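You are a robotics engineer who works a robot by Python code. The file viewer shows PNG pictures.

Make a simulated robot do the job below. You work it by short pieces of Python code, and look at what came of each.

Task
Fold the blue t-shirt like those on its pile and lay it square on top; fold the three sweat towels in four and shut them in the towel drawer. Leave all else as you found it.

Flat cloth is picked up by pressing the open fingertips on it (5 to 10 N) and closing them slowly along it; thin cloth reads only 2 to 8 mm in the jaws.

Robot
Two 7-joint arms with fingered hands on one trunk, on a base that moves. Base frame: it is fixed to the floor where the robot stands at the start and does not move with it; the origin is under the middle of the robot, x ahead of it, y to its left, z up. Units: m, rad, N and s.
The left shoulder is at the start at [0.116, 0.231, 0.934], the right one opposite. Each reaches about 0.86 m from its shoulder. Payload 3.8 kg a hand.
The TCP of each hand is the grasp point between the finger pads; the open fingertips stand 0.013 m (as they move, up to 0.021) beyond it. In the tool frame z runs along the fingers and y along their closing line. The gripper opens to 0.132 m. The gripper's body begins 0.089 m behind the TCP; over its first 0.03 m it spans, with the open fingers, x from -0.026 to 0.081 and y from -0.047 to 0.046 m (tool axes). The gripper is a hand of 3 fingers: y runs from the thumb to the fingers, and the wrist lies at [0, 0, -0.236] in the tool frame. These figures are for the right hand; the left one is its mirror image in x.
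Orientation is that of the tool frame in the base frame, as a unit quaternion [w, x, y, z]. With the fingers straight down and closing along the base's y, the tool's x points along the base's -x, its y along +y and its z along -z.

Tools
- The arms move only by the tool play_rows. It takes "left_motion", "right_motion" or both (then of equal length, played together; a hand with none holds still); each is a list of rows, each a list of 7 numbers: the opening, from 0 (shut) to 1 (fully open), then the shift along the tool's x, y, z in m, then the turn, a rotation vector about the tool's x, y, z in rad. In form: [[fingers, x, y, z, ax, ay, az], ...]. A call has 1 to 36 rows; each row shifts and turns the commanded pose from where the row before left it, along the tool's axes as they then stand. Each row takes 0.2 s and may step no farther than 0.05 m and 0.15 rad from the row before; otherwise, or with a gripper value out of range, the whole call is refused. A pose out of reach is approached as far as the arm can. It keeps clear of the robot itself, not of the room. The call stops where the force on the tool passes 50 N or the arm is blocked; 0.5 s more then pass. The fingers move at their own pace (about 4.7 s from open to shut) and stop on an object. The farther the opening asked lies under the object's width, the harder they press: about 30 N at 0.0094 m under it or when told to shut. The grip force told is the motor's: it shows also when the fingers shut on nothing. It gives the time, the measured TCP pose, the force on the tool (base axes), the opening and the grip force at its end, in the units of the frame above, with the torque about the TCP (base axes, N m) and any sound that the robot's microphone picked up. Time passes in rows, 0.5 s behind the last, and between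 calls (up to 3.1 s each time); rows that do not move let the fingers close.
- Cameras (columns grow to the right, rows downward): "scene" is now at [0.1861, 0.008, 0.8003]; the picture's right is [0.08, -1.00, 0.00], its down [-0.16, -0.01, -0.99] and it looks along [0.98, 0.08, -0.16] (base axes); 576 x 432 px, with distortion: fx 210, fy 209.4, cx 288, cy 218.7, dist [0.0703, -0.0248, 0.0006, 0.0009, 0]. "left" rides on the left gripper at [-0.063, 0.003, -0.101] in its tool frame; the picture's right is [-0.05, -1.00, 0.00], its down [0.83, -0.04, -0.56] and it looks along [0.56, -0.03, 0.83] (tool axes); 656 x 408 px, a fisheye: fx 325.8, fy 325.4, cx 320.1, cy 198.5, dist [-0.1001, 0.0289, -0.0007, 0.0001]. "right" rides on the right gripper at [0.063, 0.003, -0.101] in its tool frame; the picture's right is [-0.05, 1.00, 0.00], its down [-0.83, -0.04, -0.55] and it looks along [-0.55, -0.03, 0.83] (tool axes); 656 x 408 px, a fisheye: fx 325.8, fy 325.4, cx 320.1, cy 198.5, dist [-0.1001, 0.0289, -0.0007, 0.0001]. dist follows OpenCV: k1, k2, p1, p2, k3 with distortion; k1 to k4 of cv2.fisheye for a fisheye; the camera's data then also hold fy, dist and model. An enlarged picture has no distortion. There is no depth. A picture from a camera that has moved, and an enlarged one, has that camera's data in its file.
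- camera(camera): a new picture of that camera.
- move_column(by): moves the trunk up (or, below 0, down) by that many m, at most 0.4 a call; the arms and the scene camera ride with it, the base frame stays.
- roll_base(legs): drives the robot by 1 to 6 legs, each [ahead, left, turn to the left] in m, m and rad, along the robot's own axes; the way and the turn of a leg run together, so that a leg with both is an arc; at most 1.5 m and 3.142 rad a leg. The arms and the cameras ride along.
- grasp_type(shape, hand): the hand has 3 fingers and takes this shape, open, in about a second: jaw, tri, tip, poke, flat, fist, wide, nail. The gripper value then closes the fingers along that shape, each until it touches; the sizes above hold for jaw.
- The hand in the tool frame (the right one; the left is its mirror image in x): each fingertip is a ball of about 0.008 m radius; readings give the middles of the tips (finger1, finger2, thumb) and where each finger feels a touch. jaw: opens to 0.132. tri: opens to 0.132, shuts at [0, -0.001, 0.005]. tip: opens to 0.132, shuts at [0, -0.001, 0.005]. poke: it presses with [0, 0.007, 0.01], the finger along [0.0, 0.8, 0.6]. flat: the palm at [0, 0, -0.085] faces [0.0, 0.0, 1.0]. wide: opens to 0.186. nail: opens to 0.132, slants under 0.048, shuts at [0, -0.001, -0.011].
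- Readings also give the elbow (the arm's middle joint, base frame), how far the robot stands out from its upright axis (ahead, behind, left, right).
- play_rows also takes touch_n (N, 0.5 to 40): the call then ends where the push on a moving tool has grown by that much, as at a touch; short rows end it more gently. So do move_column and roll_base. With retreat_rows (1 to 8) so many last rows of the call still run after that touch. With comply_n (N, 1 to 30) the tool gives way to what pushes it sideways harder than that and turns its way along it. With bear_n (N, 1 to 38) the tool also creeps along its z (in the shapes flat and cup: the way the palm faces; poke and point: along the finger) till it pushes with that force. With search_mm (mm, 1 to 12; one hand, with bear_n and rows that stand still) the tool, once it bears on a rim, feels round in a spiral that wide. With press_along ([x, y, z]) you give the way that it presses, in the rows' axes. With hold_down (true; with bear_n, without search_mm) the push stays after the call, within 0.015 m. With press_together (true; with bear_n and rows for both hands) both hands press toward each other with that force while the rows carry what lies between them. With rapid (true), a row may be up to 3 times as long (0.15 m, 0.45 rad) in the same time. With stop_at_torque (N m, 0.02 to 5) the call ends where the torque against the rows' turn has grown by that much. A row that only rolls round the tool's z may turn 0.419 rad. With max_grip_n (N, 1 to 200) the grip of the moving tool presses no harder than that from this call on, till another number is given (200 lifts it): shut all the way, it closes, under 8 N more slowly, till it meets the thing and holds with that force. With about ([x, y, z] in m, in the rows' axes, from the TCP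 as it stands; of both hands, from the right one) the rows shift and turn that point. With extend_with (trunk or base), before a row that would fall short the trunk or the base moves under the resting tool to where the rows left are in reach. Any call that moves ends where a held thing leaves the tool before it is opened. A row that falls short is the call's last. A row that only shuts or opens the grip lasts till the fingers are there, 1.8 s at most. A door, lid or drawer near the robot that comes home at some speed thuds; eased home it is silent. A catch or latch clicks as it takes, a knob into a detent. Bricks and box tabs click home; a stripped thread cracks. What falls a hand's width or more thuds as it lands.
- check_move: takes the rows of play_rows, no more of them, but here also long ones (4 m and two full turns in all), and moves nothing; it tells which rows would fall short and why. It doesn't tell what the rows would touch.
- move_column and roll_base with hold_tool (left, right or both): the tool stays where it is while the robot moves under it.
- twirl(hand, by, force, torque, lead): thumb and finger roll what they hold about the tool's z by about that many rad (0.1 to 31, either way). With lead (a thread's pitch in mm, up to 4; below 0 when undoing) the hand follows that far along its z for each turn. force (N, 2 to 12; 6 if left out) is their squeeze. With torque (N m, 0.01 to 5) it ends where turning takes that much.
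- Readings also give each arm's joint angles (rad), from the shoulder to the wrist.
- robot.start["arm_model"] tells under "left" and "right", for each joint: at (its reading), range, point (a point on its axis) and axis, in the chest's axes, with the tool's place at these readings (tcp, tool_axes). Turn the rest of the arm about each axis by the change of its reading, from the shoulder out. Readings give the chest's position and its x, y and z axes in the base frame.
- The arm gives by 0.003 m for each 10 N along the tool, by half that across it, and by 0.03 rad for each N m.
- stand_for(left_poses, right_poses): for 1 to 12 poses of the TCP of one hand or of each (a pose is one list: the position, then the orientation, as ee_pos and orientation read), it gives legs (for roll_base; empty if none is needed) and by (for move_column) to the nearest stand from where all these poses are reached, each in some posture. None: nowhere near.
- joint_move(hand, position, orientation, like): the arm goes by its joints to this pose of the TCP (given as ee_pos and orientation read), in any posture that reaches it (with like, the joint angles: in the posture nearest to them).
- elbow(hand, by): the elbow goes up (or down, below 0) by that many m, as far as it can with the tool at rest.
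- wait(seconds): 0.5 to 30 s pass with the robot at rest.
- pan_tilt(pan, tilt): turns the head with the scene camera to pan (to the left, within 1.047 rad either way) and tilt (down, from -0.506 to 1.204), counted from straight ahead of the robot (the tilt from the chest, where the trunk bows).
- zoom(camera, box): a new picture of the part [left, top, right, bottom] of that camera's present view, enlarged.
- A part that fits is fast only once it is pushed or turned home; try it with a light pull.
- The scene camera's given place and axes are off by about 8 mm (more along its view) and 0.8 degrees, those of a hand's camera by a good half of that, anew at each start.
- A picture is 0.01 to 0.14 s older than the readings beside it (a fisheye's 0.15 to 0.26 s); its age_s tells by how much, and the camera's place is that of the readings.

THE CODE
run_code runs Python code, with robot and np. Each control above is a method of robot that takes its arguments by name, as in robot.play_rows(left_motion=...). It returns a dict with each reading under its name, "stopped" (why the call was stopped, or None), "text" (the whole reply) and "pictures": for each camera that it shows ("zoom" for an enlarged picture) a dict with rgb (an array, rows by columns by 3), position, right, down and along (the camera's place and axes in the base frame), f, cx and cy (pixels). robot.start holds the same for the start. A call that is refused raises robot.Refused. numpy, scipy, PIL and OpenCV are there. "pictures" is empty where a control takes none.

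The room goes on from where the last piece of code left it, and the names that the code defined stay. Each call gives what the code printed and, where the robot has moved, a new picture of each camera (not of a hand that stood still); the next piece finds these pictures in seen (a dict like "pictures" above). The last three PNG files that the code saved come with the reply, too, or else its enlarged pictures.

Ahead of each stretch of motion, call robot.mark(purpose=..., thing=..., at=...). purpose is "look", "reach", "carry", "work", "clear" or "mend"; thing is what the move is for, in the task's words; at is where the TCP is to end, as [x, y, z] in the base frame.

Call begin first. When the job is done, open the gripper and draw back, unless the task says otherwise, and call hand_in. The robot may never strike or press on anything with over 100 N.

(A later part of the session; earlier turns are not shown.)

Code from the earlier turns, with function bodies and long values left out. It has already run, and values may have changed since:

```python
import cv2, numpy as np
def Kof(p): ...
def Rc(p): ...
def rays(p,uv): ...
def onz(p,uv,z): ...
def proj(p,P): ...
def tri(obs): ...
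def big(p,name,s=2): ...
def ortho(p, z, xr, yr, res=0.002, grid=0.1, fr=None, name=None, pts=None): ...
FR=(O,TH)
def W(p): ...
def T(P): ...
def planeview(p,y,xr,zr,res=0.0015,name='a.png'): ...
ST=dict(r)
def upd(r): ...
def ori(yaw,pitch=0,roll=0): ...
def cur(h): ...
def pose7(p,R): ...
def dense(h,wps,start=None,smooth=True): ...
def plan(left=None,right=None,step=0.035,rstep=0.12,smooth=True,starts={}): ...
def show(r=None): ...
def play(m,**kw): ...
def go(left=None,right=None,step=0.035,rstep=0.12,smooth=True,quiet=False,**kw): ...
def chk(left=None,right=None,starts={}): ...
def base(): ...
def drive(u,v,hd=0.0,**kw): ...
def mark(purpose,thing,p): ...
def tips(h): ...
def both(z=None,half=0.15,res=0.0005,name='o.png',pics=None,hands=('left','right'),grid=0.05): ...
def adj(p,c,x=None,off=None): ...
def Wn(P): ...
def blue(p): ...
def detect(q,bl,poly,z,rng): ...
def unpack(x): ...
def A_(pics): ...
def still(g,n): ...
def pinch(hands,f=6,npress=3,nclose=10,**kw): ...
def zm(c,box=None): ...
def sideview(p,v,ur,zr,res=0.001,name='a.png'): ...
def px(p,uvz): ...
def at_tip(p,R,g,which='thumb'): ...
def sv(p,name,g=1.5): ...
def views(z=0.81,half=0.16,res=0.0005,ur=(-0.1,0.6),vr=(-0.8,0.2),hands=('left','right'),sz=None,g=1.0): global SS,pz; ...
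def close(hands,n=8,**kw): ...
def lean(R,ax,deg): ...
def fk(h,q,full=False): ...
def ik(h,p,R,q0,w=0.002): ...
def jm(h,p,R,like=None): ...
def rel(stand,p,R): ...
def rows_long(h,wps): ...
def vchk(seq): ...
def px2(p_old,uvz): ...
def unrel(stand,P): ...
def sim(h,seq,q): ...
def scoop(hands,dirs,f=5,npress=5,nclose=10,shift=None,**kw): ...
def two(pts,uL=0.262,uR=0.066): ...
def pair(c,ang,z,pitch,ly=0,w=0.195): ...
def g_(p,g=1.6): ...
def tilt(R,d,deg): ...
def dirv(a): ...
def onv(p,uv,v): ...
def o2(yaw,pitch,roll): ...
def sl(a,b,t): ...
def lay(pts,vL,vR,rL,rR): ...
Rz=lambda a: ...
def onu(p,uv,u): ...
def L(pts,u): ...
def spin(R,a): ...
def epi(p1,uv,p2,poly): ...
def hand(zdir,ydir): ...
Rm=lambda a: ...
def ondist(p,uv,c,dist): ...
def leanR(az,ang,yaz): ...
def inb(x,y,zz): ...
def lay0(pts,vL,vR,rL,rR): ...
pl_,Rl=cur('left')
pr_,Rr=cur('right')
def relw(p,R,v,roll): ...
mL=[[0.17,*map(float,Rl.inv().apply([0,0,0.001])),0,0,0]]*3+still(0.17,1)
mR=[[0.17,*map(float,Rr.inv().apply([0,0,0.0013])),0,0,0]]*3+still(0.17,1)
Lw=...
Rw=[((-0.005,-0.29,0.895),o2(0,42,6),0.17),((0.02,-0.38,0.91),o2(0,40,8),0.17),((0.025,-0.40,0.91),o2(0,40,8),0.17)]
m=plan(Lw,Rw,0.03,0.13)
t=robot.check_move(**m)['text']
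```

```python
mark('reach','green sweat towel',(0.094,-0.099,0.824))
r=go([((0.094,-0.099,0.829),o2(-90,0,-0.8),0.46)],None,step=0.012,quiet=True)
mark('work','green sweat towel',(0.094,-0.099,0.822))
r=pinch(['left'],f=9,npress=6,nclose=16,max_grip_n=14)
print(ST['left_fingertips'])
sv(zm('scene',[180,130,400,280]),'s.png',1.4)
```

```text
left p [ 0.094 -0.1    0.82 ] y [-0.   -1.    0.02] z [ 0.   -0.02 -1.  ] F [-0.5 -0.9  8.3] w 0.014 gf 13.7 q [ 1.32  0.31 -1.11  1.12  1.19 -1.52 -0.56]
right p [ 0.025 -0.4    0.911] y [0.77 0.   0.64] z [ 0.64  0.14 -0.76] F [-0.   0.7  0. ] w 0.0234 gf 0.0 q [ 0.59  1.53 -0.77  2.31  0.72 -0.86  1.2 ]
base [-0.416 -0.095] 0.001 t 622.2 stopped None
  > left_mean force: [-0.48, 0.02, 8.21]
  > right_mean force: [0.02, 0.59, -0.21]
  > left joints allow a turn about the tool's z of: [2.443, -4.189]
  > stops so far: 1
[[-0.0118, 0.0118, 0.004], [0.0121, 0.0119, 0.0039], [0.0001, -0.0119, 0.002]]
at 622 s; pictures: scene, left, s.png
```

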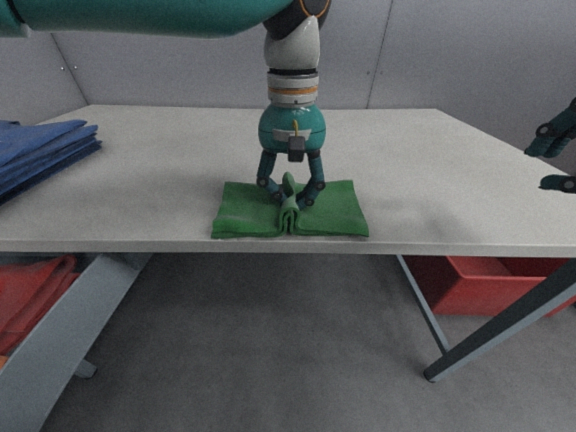

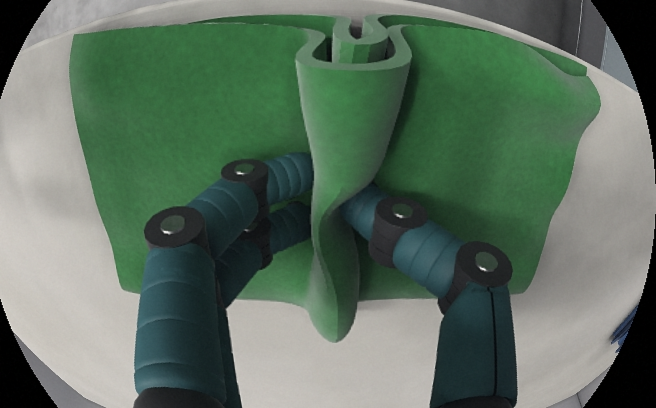

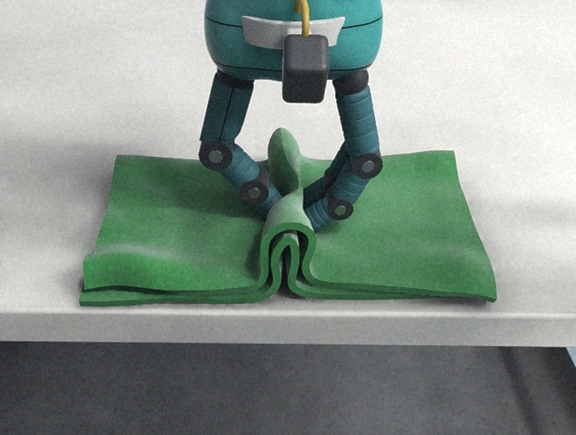

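```python
mark('work','green sweat towel',(0.085,-0.095,0.975))
r=go([((0.094,-0.1,0.87),o2(-90,0,0),0),((0.085,-0.095,0.975),o2(-90,4,0),0)],None,step=0.014)
sv(zm('scene',[160,40,420,260]),'s.png',1.4)
sv(zm('right'),'r.png',1.2)
```

```text
left p [ 0.086 -0.094  0.971] y [-0.01 -1.   -0.  ] z [ 0.06  0.   -1.  ] F [-0.2 -0.1 -0.5] w 0.0113 gf 14.1 q [ 1.49  0.43 -0.97  1.37  1.28 -1.77 -0.42]
right p [ 0.025 -0.4    0.911] y [0.77 0.   0.64] z [ 0.64  0.14 -0.76] F [-0.   0.7 -0.3] w 0.0234 gf 0.0 q [ 0.59  1.53 -0.77  2.31  0.72 -0.86  1.2 ]
base [-0.416 -0.095] 0.001 t 625.1 stopped None
  > left joints allow a turn about the tool's z of: [2.618, -3.491]
  > stops so far: 1
at 625 s; pictures: scene, left, s.png, r.png
```

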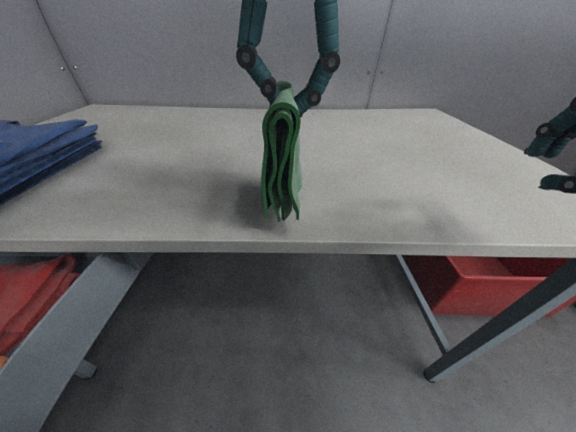

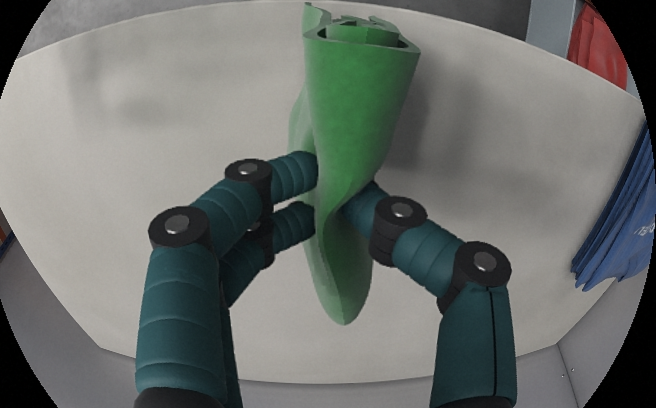

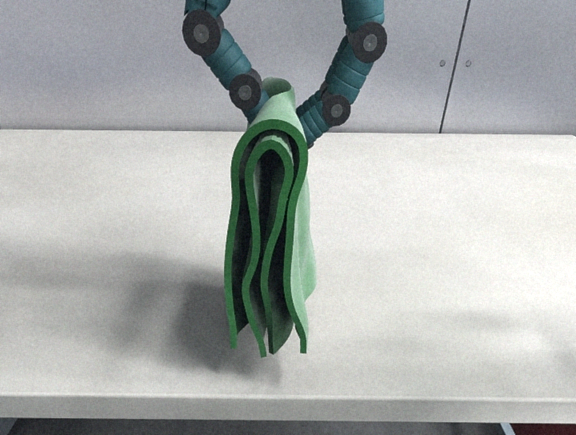

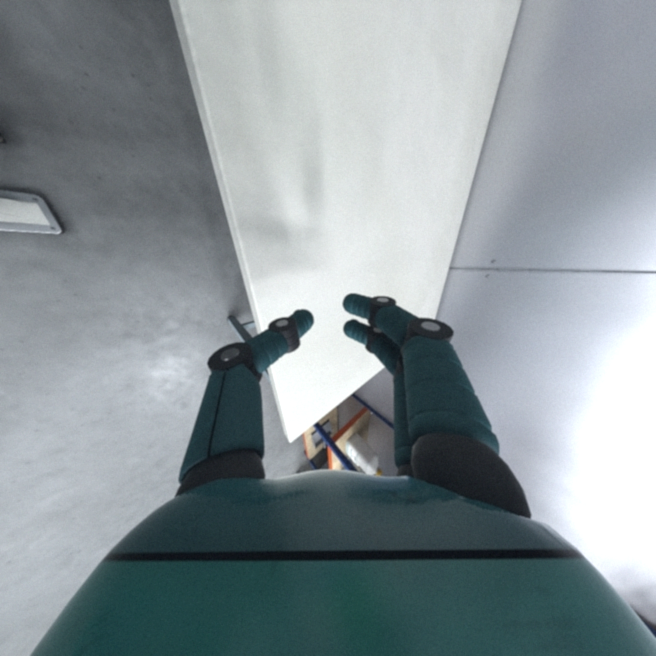

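```python
mark('look','towel drawer',cur('left')[0])
r=upd(robot.pan_tilt(pan=0.8,tilt=0.75))
SS=A_(robot.camera(camera='scene')['pictures'])
sv(zm('scene',[100,120,420,400]),'s.png',1.5)
ortho(SS['scene'],0.762,(-0.4,0.15),(0.1,0.85),res=0.001,fr=FR,name='o1.png',grid=0.05)
st0=(base()[0][0],base()[0][1],0)
Lw=[((0.05,0.03,0.96),o2(-90,4,10),0),((-0.03,0.2,0.95),o2(-90,4,22),0),((-0.13,0.40,0.94),o2(-90,2,28),0),((-0.165,0.58,0.925),o2(-90,0,28),0),((-0.165,0.655,0.915),o2(-90,0,28),0),((-0.165,0.655,0.83),o2(-90,0,28),0),((-0.165,0.61,0.805),o2(-90,0,35),0),((-0.165,0.54,0.775),o2(-90,0,42),0),((-0.165,0.47,0.72),o2(-90,0,48),0)]
sim('left',[(st0,w[0],w[1]) for w in Lw],ST['left_joint angles'])
chk(Lw)
print(ST['left_grip_width'],ST['left_elbow'] if 'left_elbow' in ST else [k for k in ST])
```

```text
left [ 1.38  0.71 -1.    1.71  1.29 -1.89 -0.37] err 0.000 0.00 elbow [-0.09  0.26  1.14]
left [ 1.2   1.16 -1.    2.14  1.29 -1.94 -0.38] err 0.000 0.00 elbow [-0.18  0.38  1.16]
left [ 0.99  1.88 -1.16  2.34  1.21 -1.48 -0.71] err 0.000 0.00 elbow [-0.35  0.45  1.27]
left [ 0.87  2.08 -1.37  1.93  1.28 -1.   -1.22] err 0.000 0.00 elbow [-0.41  0.44  1.31]
left [ 0.85  2.01 -1.42  1.64  1.4  -0.88 -1.46] err 0.000 0.00 elbow [-0.39  0.45  1.29]
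left [ 0.76  1.84 -1.49  1.55  1.28 -0.74 -1.31] err 0.000 0.00 elbow [-0.36  0.46  1.25]
left [ 0.73  1.79 -1.48  1.75  0.9  -0.9  -0.89] err 0.000 0.00 elbow [-0.35  0.46  1.23]
left [ 0.72  1.63 -1.48  1.91  0.65 -1.22 -0.57] err 0.000 0.00 elbow [-0.33  0.46  1.19]
left [ 0.7   1.35 -1.52  1.89  0.52 -1.5  -0.38] err 0.000 0.00 elbow [-0.29  0.44  1.11]
28 every row is in reach
left fingertips at the last pose, as now bent (base frame): [[0.548, 0.495, 0.706], [0.571, 0.488, 0.707], [0.563, 0.506, 0.724]]
0.0113 [0.5669, 0.1749, 1.1472]
at 627 s; pictures: scene, s.png, o1.png
```

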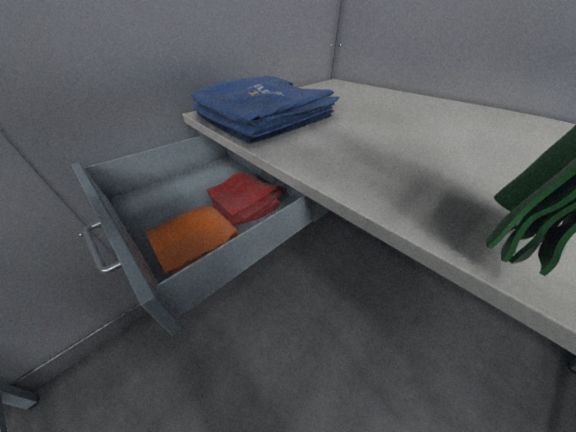

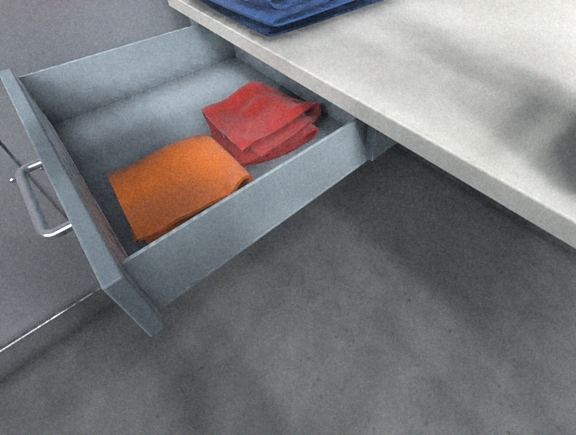

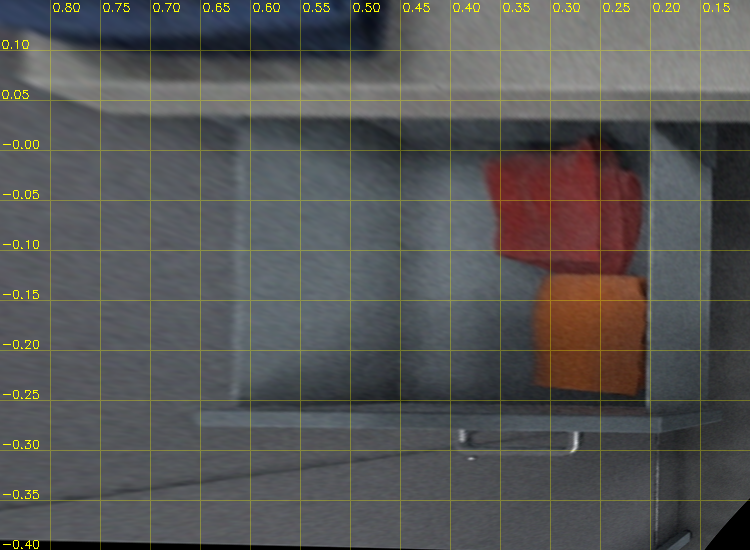

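```python
Lw=[((0.055,0.03,0.96),o2(-90,4,3),0),((-0.015,0.2,0.95),o2(-90,4,7),0),((-0.09,0.36,0.94),o2(-90,3,11),0),((-0.15,0.52,0.925),o2(-90,1,17),0),((-0.163,0.652,0.915),o2(-90,0,22),0)]
sim('left',[(st0,w[0],w[1]) for w in Lw],ST['left_joint angles'])
m=plan(Lw,None,0.03,0.1)
t=robot.check_move(**m)['text']; print(t[:40],len(m['left_motion']))
if t.startswith('every'):
    mark('carry','green sweat towel',(-0.163,0.652,0.915))
    r=play(m); show(r); print(T(ST['left_elbow']))
    sv(zm('scene',[20,60,340,340]),'s.png',1.5)
    sv(zm('left'),'l.png',1.3)
```

```text
left [ 1.32  0.76 -0.93  1.73  1.32 -1.81 -0.42] err 0.000 0.00 elbow [-0.1   0.27  1.13]
left [ 1.06  1.27 -0.83  2.09  1.4  -1.72 -0.56] err 0.000 0.00 elbow [-0.21  0.41  1.16]
left [ 0.86  1.85 -0.94  2.18  1.49 -1.31 -0.9 ] err 0.000 0.00 elbow [-0.35  0.45  1.27]
left [ 0.74  2.09 -1.18  1.97  1.53 -0.98 -1.3 ] err 0.000 0.00 elbow [-0.4   0.44  1.32]
left [ 0.69  2.01 -1.27  1.56  1.62 -0.87 -1.65] err 0.000 0.00 elbow [-0.39  0.45  1.29]
every row is in reach
left fingertips at 27
left p [-0.165  0.651  0.912] y [ 0.   -0.93 -0.37] z [ 0.    0.37 -0.93] F [-0.4 -0.2 -0.9] w 0.0109 gf 14.3 q [ 0.55  2.01 -1.15  1.56  1.64 -0.84 -1.65]
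right p [ 0.025 -0.4    0.911] y [0.77 0.   0.64] z [ 0.64  0.14 -0.76] F [-0.1  0.7 -0.4] w 0.0234 gf 0.0 q [ 0.59  1.54 -0.77  2.31  0.72 -0.86  1.2 ]
base [-0.416 -0.095] 0.001 t 632.8 stopped None
  > left joints allow a turn about the tool's z of: [1.222, -4.538]
  > stops so far: 1
[-0.386   0.4466  1.2962]
at 633 s; pictures: scene, left, s.png, l.png
```

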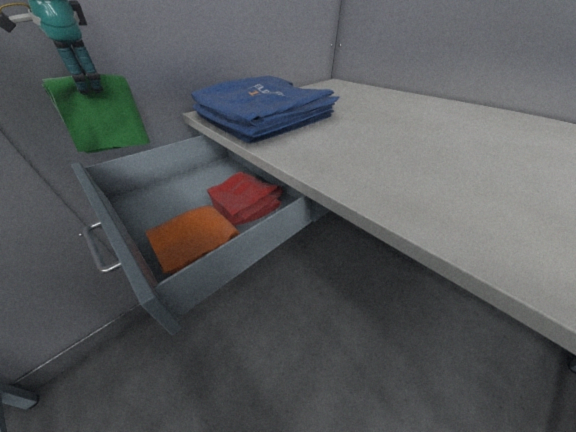

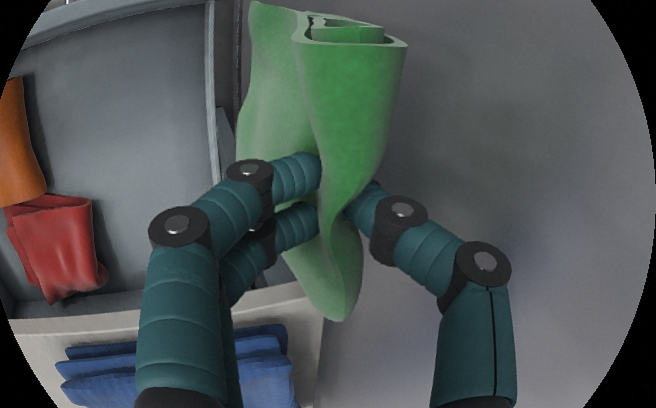

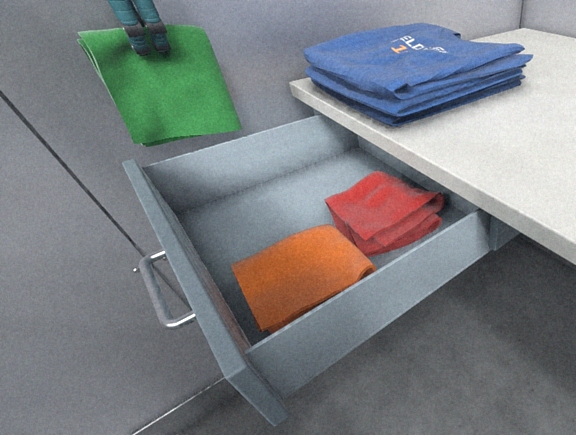

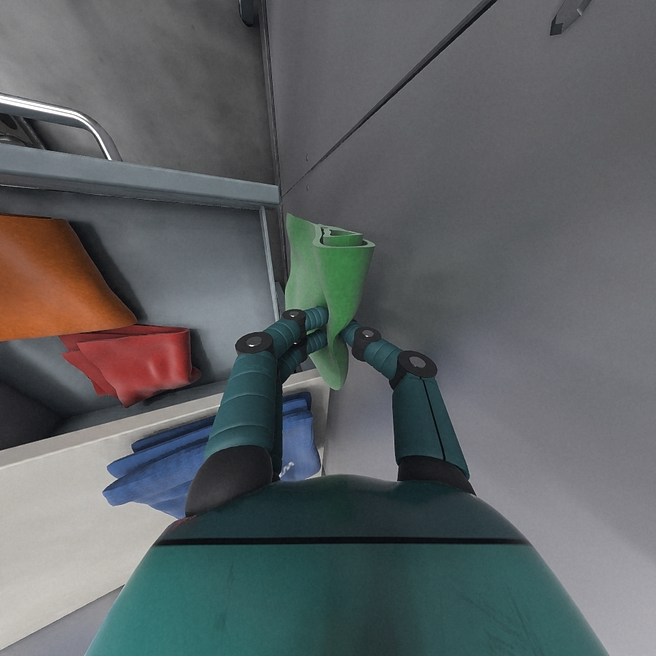

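```python
pl=zm('left'); zs=zm('scene',[20,60,340,340])
ortho(pl,0.70,(-0.35,0.12),(0.2,0.75),res=0.0008,fr=FR,name='o1.png',grid=0.05)
ortho(pl,0.762,(-0.35,0.12),(0.2,0.75),res=0.0008,fr=FR,name='o2.png',grid=0.05)
X,e=tri([(zs,(138,145)),(pl,(288,213))]); print(T(X),e)
X,e=tri([(zs,(79,33)),(pl,(345,244))]); print(T(X),e)
X,e=tri([(zs,(205,28)),(pl,(338,388))]); print(T(X),e)
```

```text
[-0.2442  0.6479  0.7801] [array([ 0.2, -0. ]), array([-0. , -0.2])]
[-0.2269  0.6507  0.9235] [array([ 1.5, -0.3]), array([ 0.2, -3.5])]
[-0.0863  0.6642  0.9104] [array([ 0.1, -1.3]), array([-0.6, -1.6])]
at 635 s; pictures: o1.png, o2.png
```

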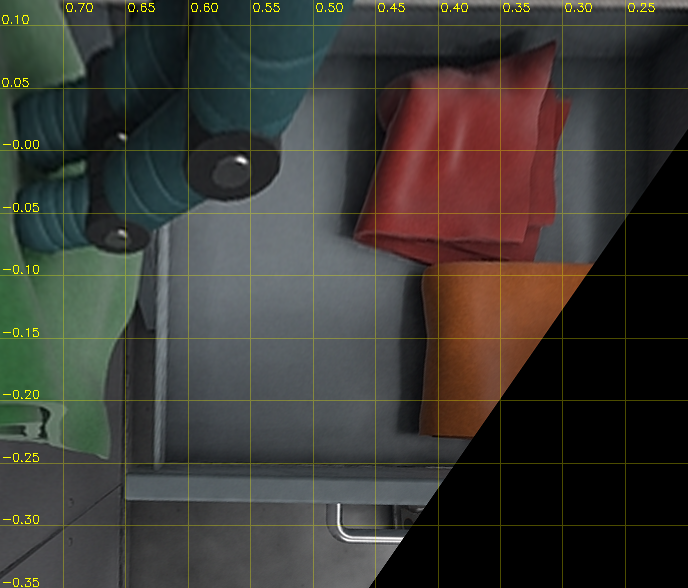

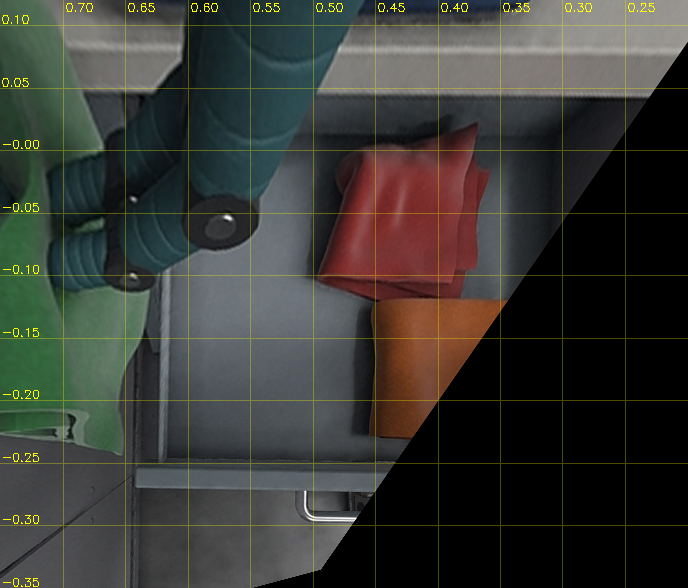

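```python
Lw=[((-0.158,0.657,0.875),o2(-90,0,22),0),((-0.158,0.65,0.835),o2(-90,0,24),0),((-0.158,0.61,0.808),o2(-90,0,30),0),((-0.158,0.54,0.78),o2(-90,0,37),0),((-0.158,0.49,0.745),o2(-90,0,41),0),((-0.158,0.463,0.722),o2(-90,0,43),0)]
m=plan(Lw,None,0.016,0.1)
t=robot.check_move(**m)['text']; print(t[:40],len(m['left_motion']))
if t.startswith('every'):
    mark('carry','green sweat towel',(-0.158,0.463,0.722))
    r=play(m); show(r); print(T(ST['left_elbow']))
    sv(zm('scene',[60,120,300,320]),'s.png',1.6)
    pl=zm('left'); sv(pl,'l.png',1.3)
    ortho(pl,0.695,(-0.35,0.12),(0.2,0.75),res=0.0008,fr=FR,name='o1.png',grid=0.05)
```

```text
every row is in reach
left fingertips at 19
left p [-0.156  0.463  0.722] y [ 0.01 -0.74 -0.68] z [-0.    0.68 -0.74] F [-0.6  0.3 -0.4] w 0.0109 gf 14.1 q [ 0.54  1.37 -1.26  1.9   0.54 -1.47 -0.5 ]
right p [ 0.025 -0.4    0.911] y [0.77 0.   0.64] z [ 0.64  0.14 -0.76] F [-0.   0.5 -0.1] w 0.0234 gf 0.1 q [ 0.59  1.53 -0.77  2.31  0.72 -0.86  1.2 ]
base [-0.416 -0.095] 0.001 t 639.6 stopped None
  > left joints allow a turn about the tool's z of: [2.793, -5.061]
  > stops so far: 1
[-0.313   0.4468  1.1051]
at 640 s; pictures: scene, left, s.png, l.png, o1.png
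```

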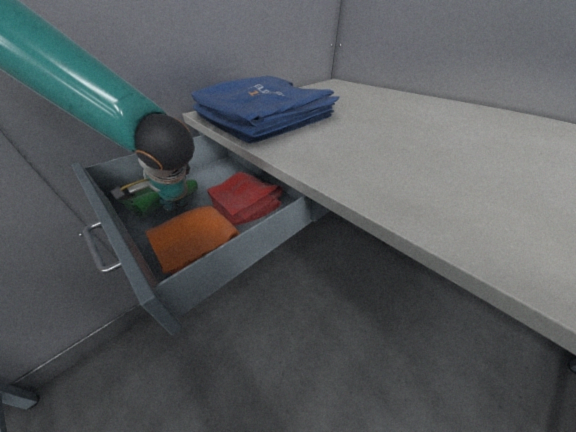

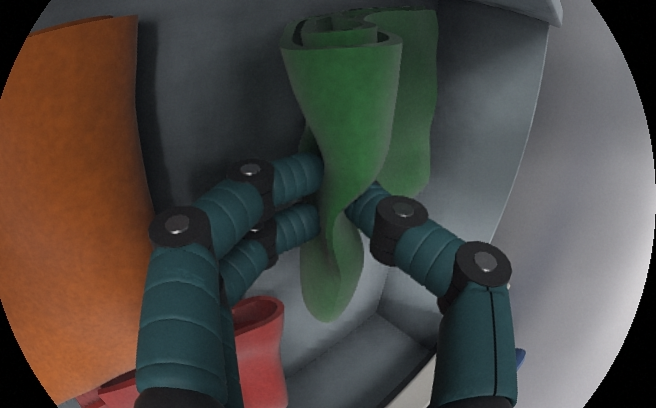

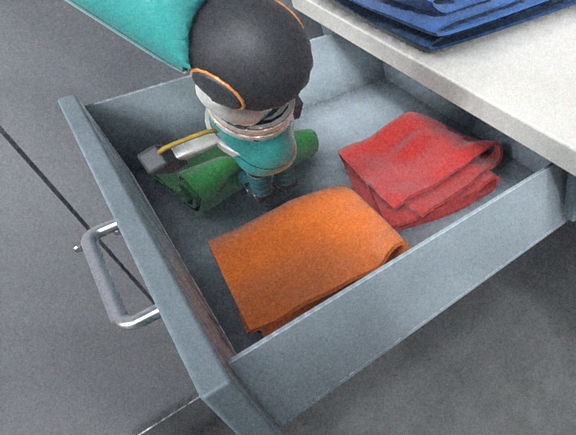

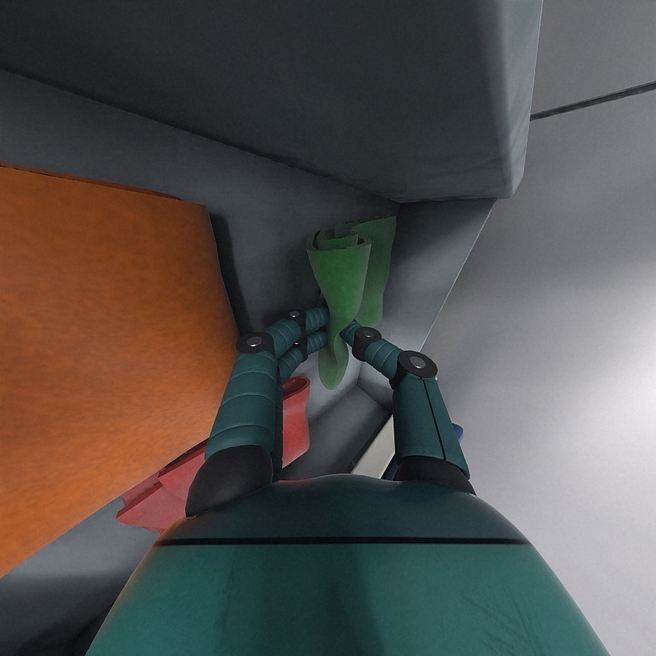

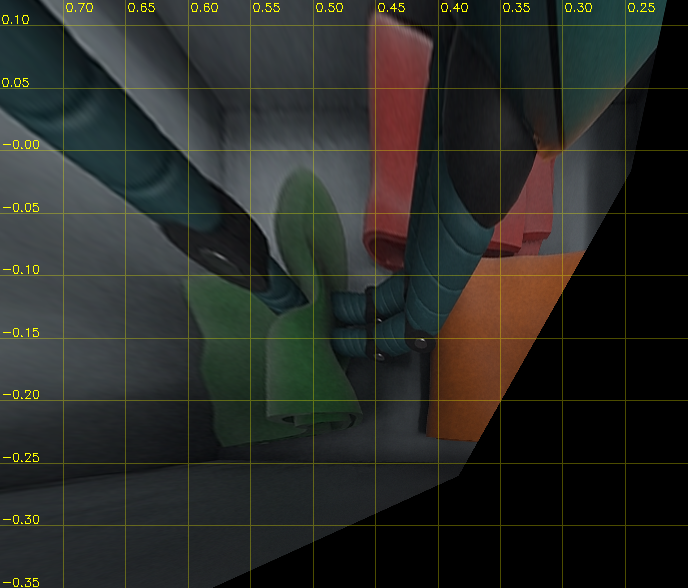

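```python
sv(zm('left',[260,0,460,110]),'l.png',2.4)
sv(zm('scene',[110,165,210,225]),'s.png',2.2)
```

```text
at 640 s; pictures: l.png, s.png
```

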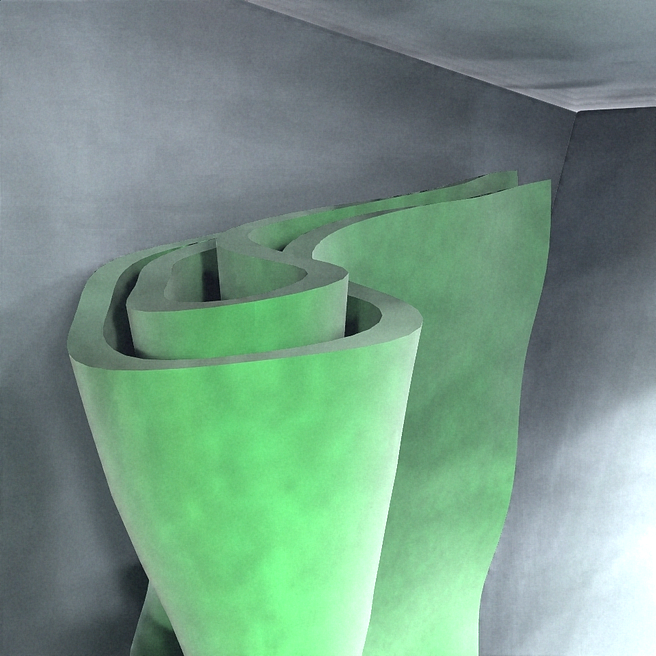

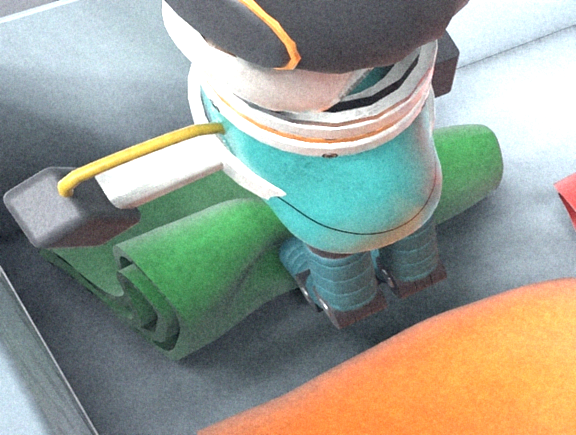

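```python
mark('clear','green sweat towel',(-0.156,0.43,0.84))
m1=plan([((-0.156,0.456,0.732),o2(-90,0,36),0.36)],None,0.0022,0.02)
r=play(m1)
Lw=[((-0.156,0.44,0.742),o2(-90,0,33),0.36),((-0.156,0.425,0.765),o2(-90,0,30),0.36),((-0.156,0.43,0.84),o2(-90,0,22),0.36)]
m=plan(Lw,None,0.012,0.1)
t=robot.check_move(**m)['text']; print(t[:40],len(m1['left_motion']),len(m['left_motion']))
if t.startswith('every'):
    r=play(m); show(r); print(T(ST['left_elbow']))
    sv(zm('scene',[60,120,300,320]),'s.png',1.6)
    pl=zm('left'); sv(pl,'l.png',1.3)
    ortho(pl,0.70,(-0.35,0.12),(0.2,0.75),res=0.0008,fr=FR,name='o1.png',grid=0.05)
```

```text
every row is in reach
left fingertips at 6 11
left p [-0.157  0.43   0.839] y [ 0.   -0.93 -0.38] z [ 0.    0.38 -0.93] F [-0.4  0.2 -0.2] w 0.048 gf 0.1 q [ 0.6   1.82 -1.09  2.2   1.07 -1.17 -0.74]
right p [ 0.025 -0.4    0.911] y [0.77 0.   0.64] z [ 0.64  0.14 -0.76] F [-0.1  0.6 -0.1] w 0.0234 gf 0.2 q [ 0.59  1.53 -0.77  2.31  0.72 -0.86  1.2 ]
base [-0.416 -0.095] 0.001 t 644.2 stopped None
  > left joints allow a turn about the tool's z of: [2.269, -3.665]
  > stops so far: 1
[-0.3583  0.4589  1.2451]
at 644 s; pictures: scene, left, s.png, l.png, o1.png
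```

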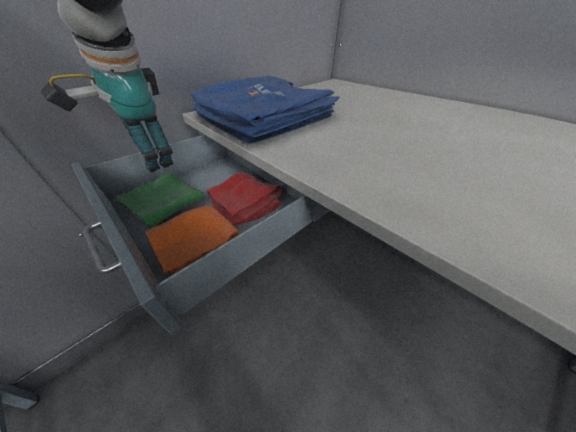

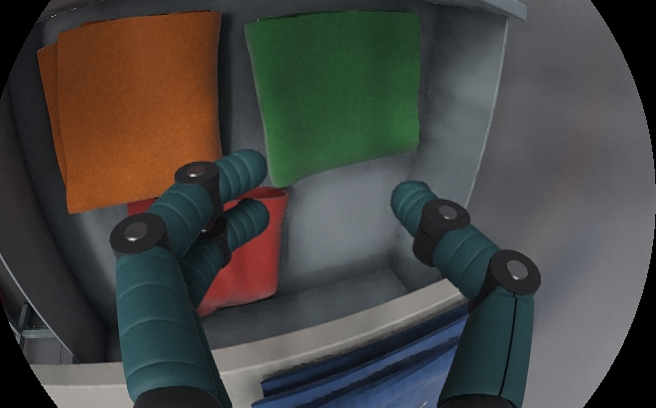

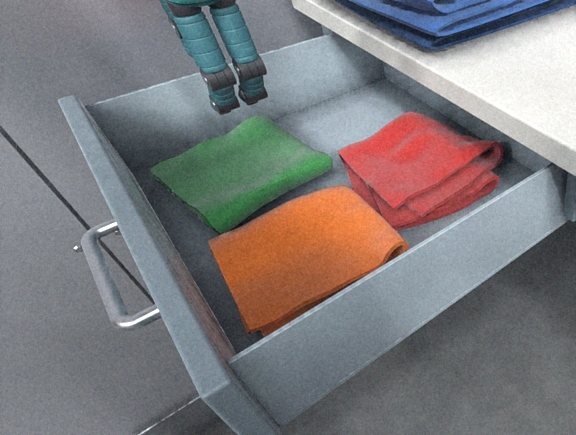

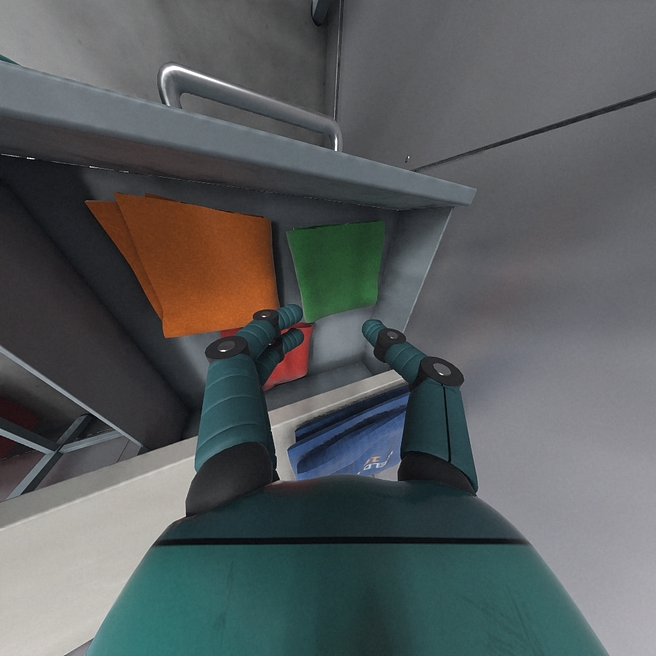

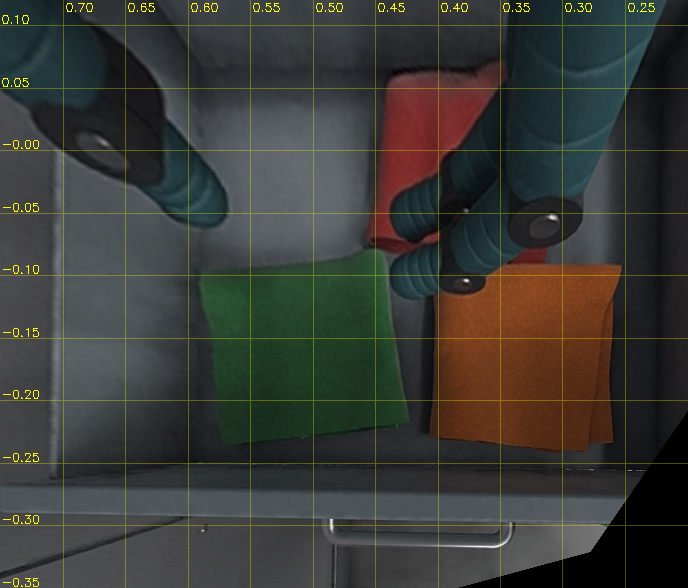

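```python
zr=zm('scene',[200,160,296,232]); sv(zr,'zr.png',2.0)
zg=zm('scene',[110,165,215,240]); sv(zg,'zg.png',2.4)
zo=zm('scene',[138,198,248,280]); sv(zo,'zo.png',2.0)
```

```text
at 644 s; pictures: zr.png, zg.png, zo.png
```

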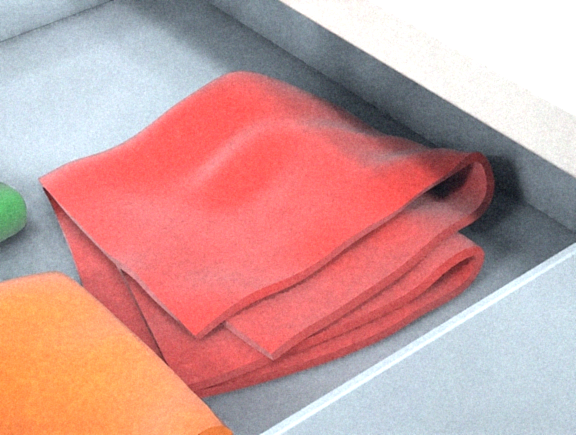

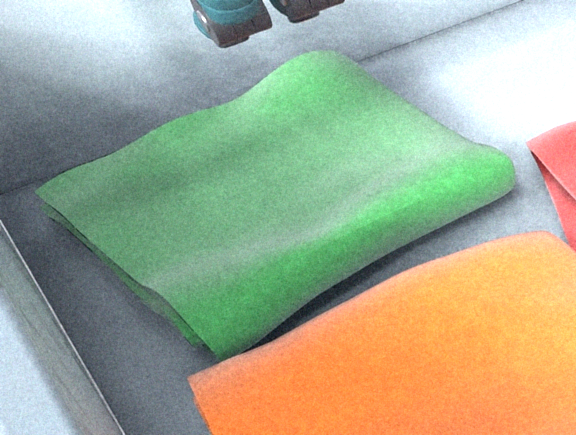

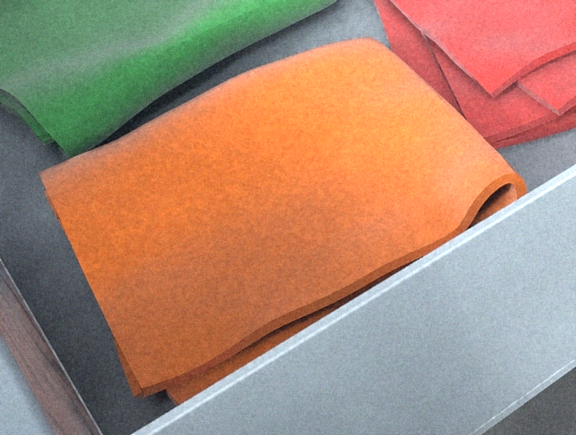

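```python
R0=o2(-90,0,22); cam0=np.array([-0.165,0.651,0.912])+R0.apply([-0.063,0.003,-0.101])
def x2(px,uv):
    P=np.array([0.12-px[1]*0.0008,0.75-px[0]*0.0008,0.70]); d1=P-cam0; d1/=np.linalg.norm(d1)
    o2_=T(np.array(zr['position'])); d2=T(np.array(zr['position'])+rays(zr,uv)[0])-o2_
    A=np.zeros((3,3));b=np.zeros(3)
    for o,d in((cam0,d1),(o2_,d2)):
        M=np.eye(3)-np.outer(d,d);A+=M;b+=M@o
    X=np.linalg.solve(A,b); return np.round(X,3),round(float(np.linalg.norm(np.cross(X-cam0,d1))),4)
for n,px,uv in[('upper loop',(553,43),(482,155)),('lower loop',(569,100),(480,252)),('top corner',(523,241),(197,336)),('2nd corner',(553,224),(273,358)),('near fold',(355,236),(42,180)),('far fold',(410,75),(235,72))]:
    print(n,x2(px,uv))
print(T(onz(zr,[(200,400),(195,388)],0.687)))
sv(zm('left',[110,170,310,330]),'l.png',1.8)
```

```text
upper loop (array([0.074, 0.317, 0.707]), 0.0031)
lower loop (array([0.044, 0.286, 0.689]), 0.0042)
top corner (array([-0.071,  0.323,  0.689]), 0.0034)
2nd corner (array([-0.056,  0.296,  0.686]), 0.0036)
near fold (array([-0.063,  0.46 ,  0.686]), 0.0013)
far fold (array([0.033, 0.436, 0.718]), 0.0073)
[[-0.0928  0.2943  0.687 ]
 [-0.0906  0.3008  0.687 ]]
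at 644 s; pictures: l.png
```

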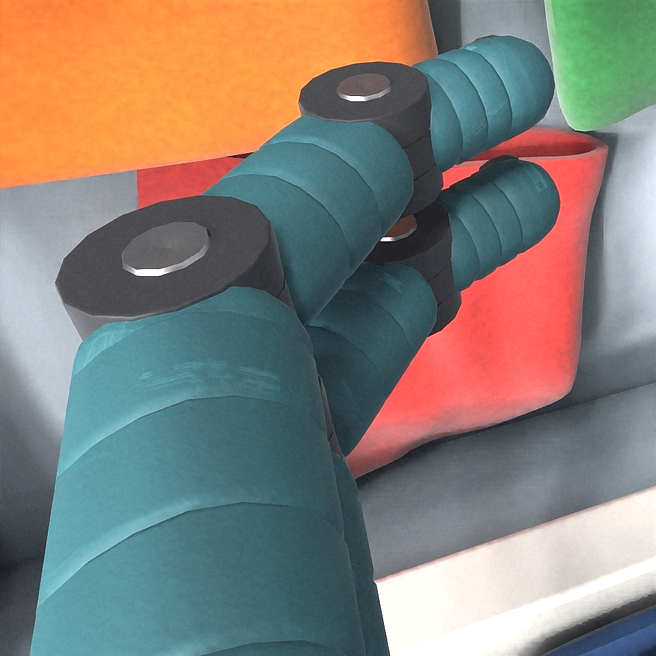

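```python
zs=zm('scene',[30,0,230,180]); sv(zs,'s.png',1.6)
p,R=cur('left')
SS=A_(robot.camera(camera='scene')['pictures'])
o=T(np.array(SS['scene']['position'])); print(o)
for uv in[(157,70),(159,93),(152,95),(45,88),(60,108)]:
    d=T(np.array(SS['scene']['position'])+rays(SS['scene'],uv)[0])-o
    n=R.as_matrix()[:,1]; t=((p-o)@n)/(d@n); X=o+t*d
    print(uv,np.round(X,3),np.round(R.inv().apply(X-p),3))
Lw=[((-0.085,0.36,0.81),o2(-90,8,11),0.36),((-0.04,0.315,0.745),o2(-90,8,3),0.36),((-0.035,0.315,0.705),o2(-90,8,3),0.36),((-0.07,0.315,0.72),o2(-90,8,3),0.36)]
chk(Lw); _=sim('left',[(st0,w[0],w[1]) for w in Lw],ST['left_joint angles'])
```

```text
[-0.2394 -0.021   1.0234]
(157, 70) [-0.108  0.381  0.96 ] [ 0.049  0.    -0.13 ]
(159, 93) [-0.113  0.393  0.93 ] [ 0.044  0.    -0.097]
(152, 95) [-0.124  0.394  0.928] [ 0.033  0.    -0.096]
(45, 88) [-0.236  0.382  0.956] [-0.078 -0.    -0.126]
(60, 108) [-0.234  0.392  0.931] [-0.077  0.    -0.099]
7 every row is in reach
left fingertips at the last pose, as now bent (base frame): [[0.59, 0.294, 0.712], [0.613, 0.287, 0.715], [0.619, 0.353, 0.717]]
left [ 0.64  1.64 -1.05  2.1   1.08 -1.08 -0.71] err 0.000 0.00 elbow [-0.33  0.46  1.2 ]
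left [ 0.67  1.4  -1.07  1.87  1.11 -1.01 -0.8 ] err 0.000 0.00 elbow [-0.29  0.44  1.13]
left [ 0.65  1.31 -1.1   1.76  1.06 -0.96 -0.82] err 0.000 0.00 elbow [-0.28  0.44  1.1 ]
left [ 0.59  1.4  -1.1   1.91  1.02 -0.95 -0.74] err 0.000 0.00 elbow [-0.3   0.45  1.12]
at 644 s; pictures: scene, s.png
```

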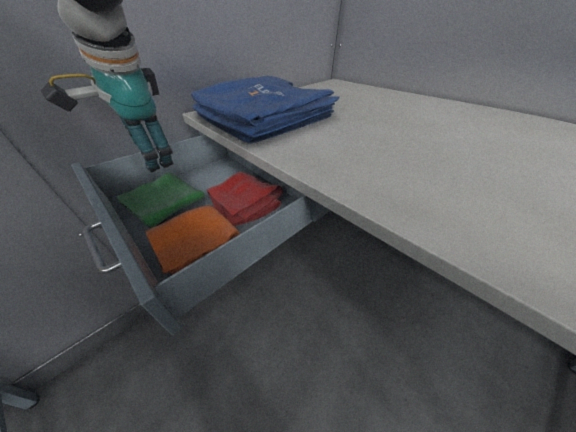

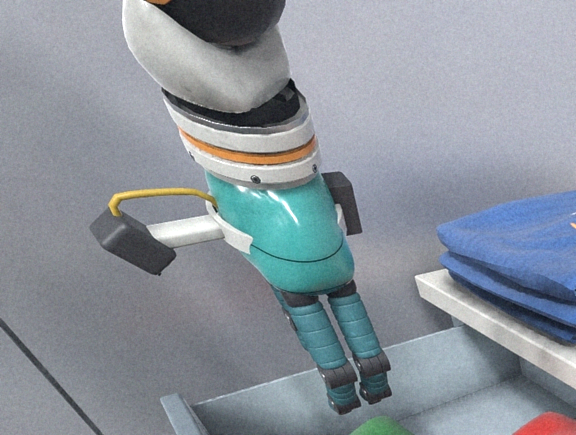

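```python
Lw=[((-0.09,0.36,0.81),o2(-90,8,11),0.36),((-0.045,0.315,0.752),o2(-90,10,3),0.36)]
m=plan(Lw,None,0.025,0.1)
t=robot.check_move(**m)['text']; print(t[:40],len(m['left_motion']))
if t.startswith('every'):
    mark('mend','red sweat towel',(-0.045,0.315,0.752))
    r=play(m); show(r)
    pl1=zm('left',[120,40,540,380]); sv(pl1,'l.png',1.8)
    ortho(pl1,0.695,(-0.15,0.1),(0.22,0.5),res=0.0004,fr=FR,name='o1.png',grid=0.025,pts=tips('left'))
    zs=zm('scene',[190,140,310,240]); sv(zs,'s.png',1.9)
```

```text
every row is in reach
left fingertips at 8
left p [-0.045  0.315  0.752] y [ 0.01 -1.   -0.05] z [ 0.16  0.05 -0.99] F [-0.1  0.3 -0.4] w 0.048 gf 0.1 q [ 0.66  1.44 -1.09  1.92  1.08 -0.97 -0.76]
right p [ 0.026 -0.4    0.911] y [0.77 0.   0.64] z [ 0.64  0.14 -0.76] F [-0.1  0.4 -0.2] w 0.0234 gf 0.0 q [ 0.59  1.53 -0.77  2.31  0.72 -0.86  1.2 ]
base [-0.416 -0.095] 0.001 t 646.3 stopped None
  > left joints allow a turn about the tool's z of: [2.269, -5.411]
  > stops so far: 1
at 646 s; pictures: scene, left, l.png, o1.png, s.png
```

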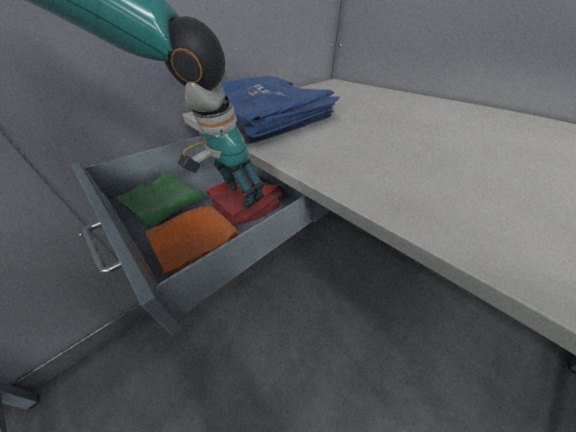

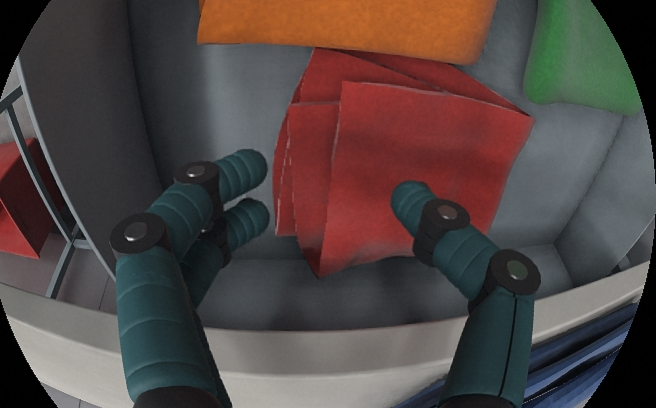

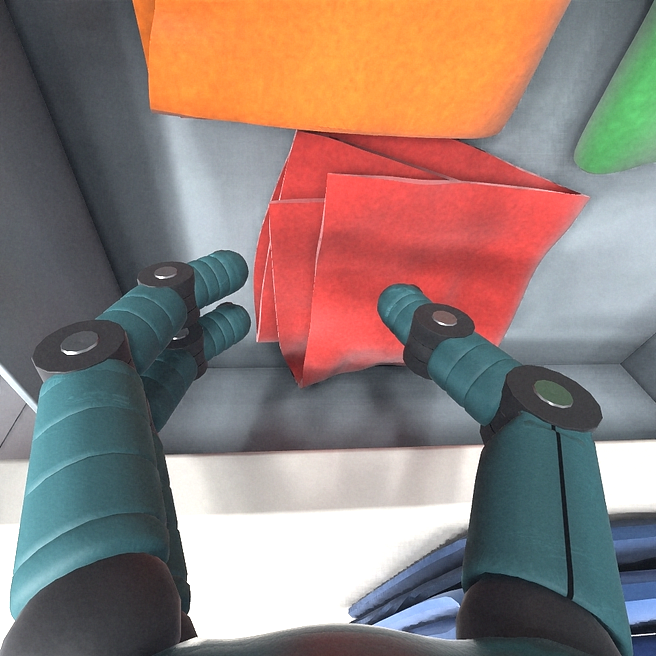

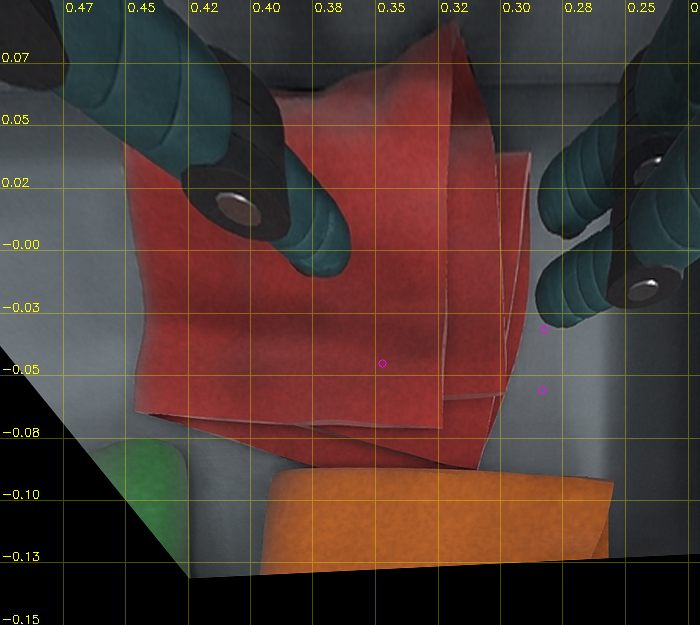

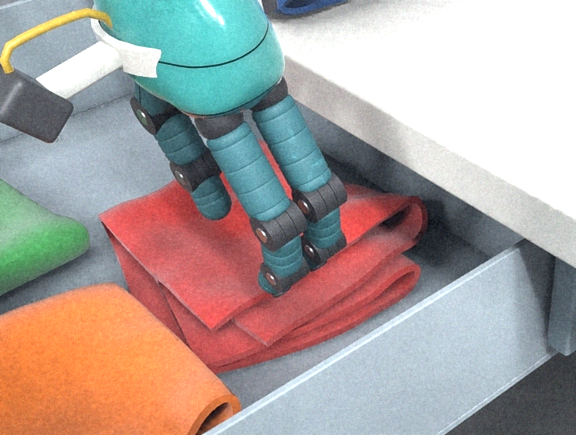

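```python
mark('mend','red sweat towel',(-0.04,0.314,0.722))
r=go([((-0.04,0.314,0.722),o2(-90,10,3),0.36)],None,step=0.012)
pl2=zm('left',[120,40,540,380]); sv(pl2,'l.png',1.8)
zs2=zm('scene',[215,175,295,235]); sv(zs2,'s.png',2.0)
print(np.round(tips('left'),4))
```

```text
left p [-0.04   0.314  0.722] y [ 0.01 -1.   -0.05] z [ 0.18  0.05 -0.98] F [-0.   0.1  0. ] w 0.048 gf 0.2 q [ 0.64  1.36 -1.11  1.84  1.02 -0.94 -0.76]
right p [ 0.025 -0.4    0.911] y [0.77 0.   0.64] z [ 0.64  0.14 -0.76] F [-0.1  0.7 -0.2] w 0.0234 gf 0.1 q [ 0.59  1.53 -0.77  2.31  0.72 -0.86  1.2 ]
base [-0.416 -0.095] 0.001 t 647.4 stopped None
  > left joints allow a turn about the tool's z of: [2.443, -5.411]
  > stops so far: 1
[[-0.051   0.2822  0.713 ]
 [-0.0266  0.2813  0.7171]
 [-0.0403  0.3464  0.7187]]
at 647 s; pictures: scene, left, l.png, s.png
```

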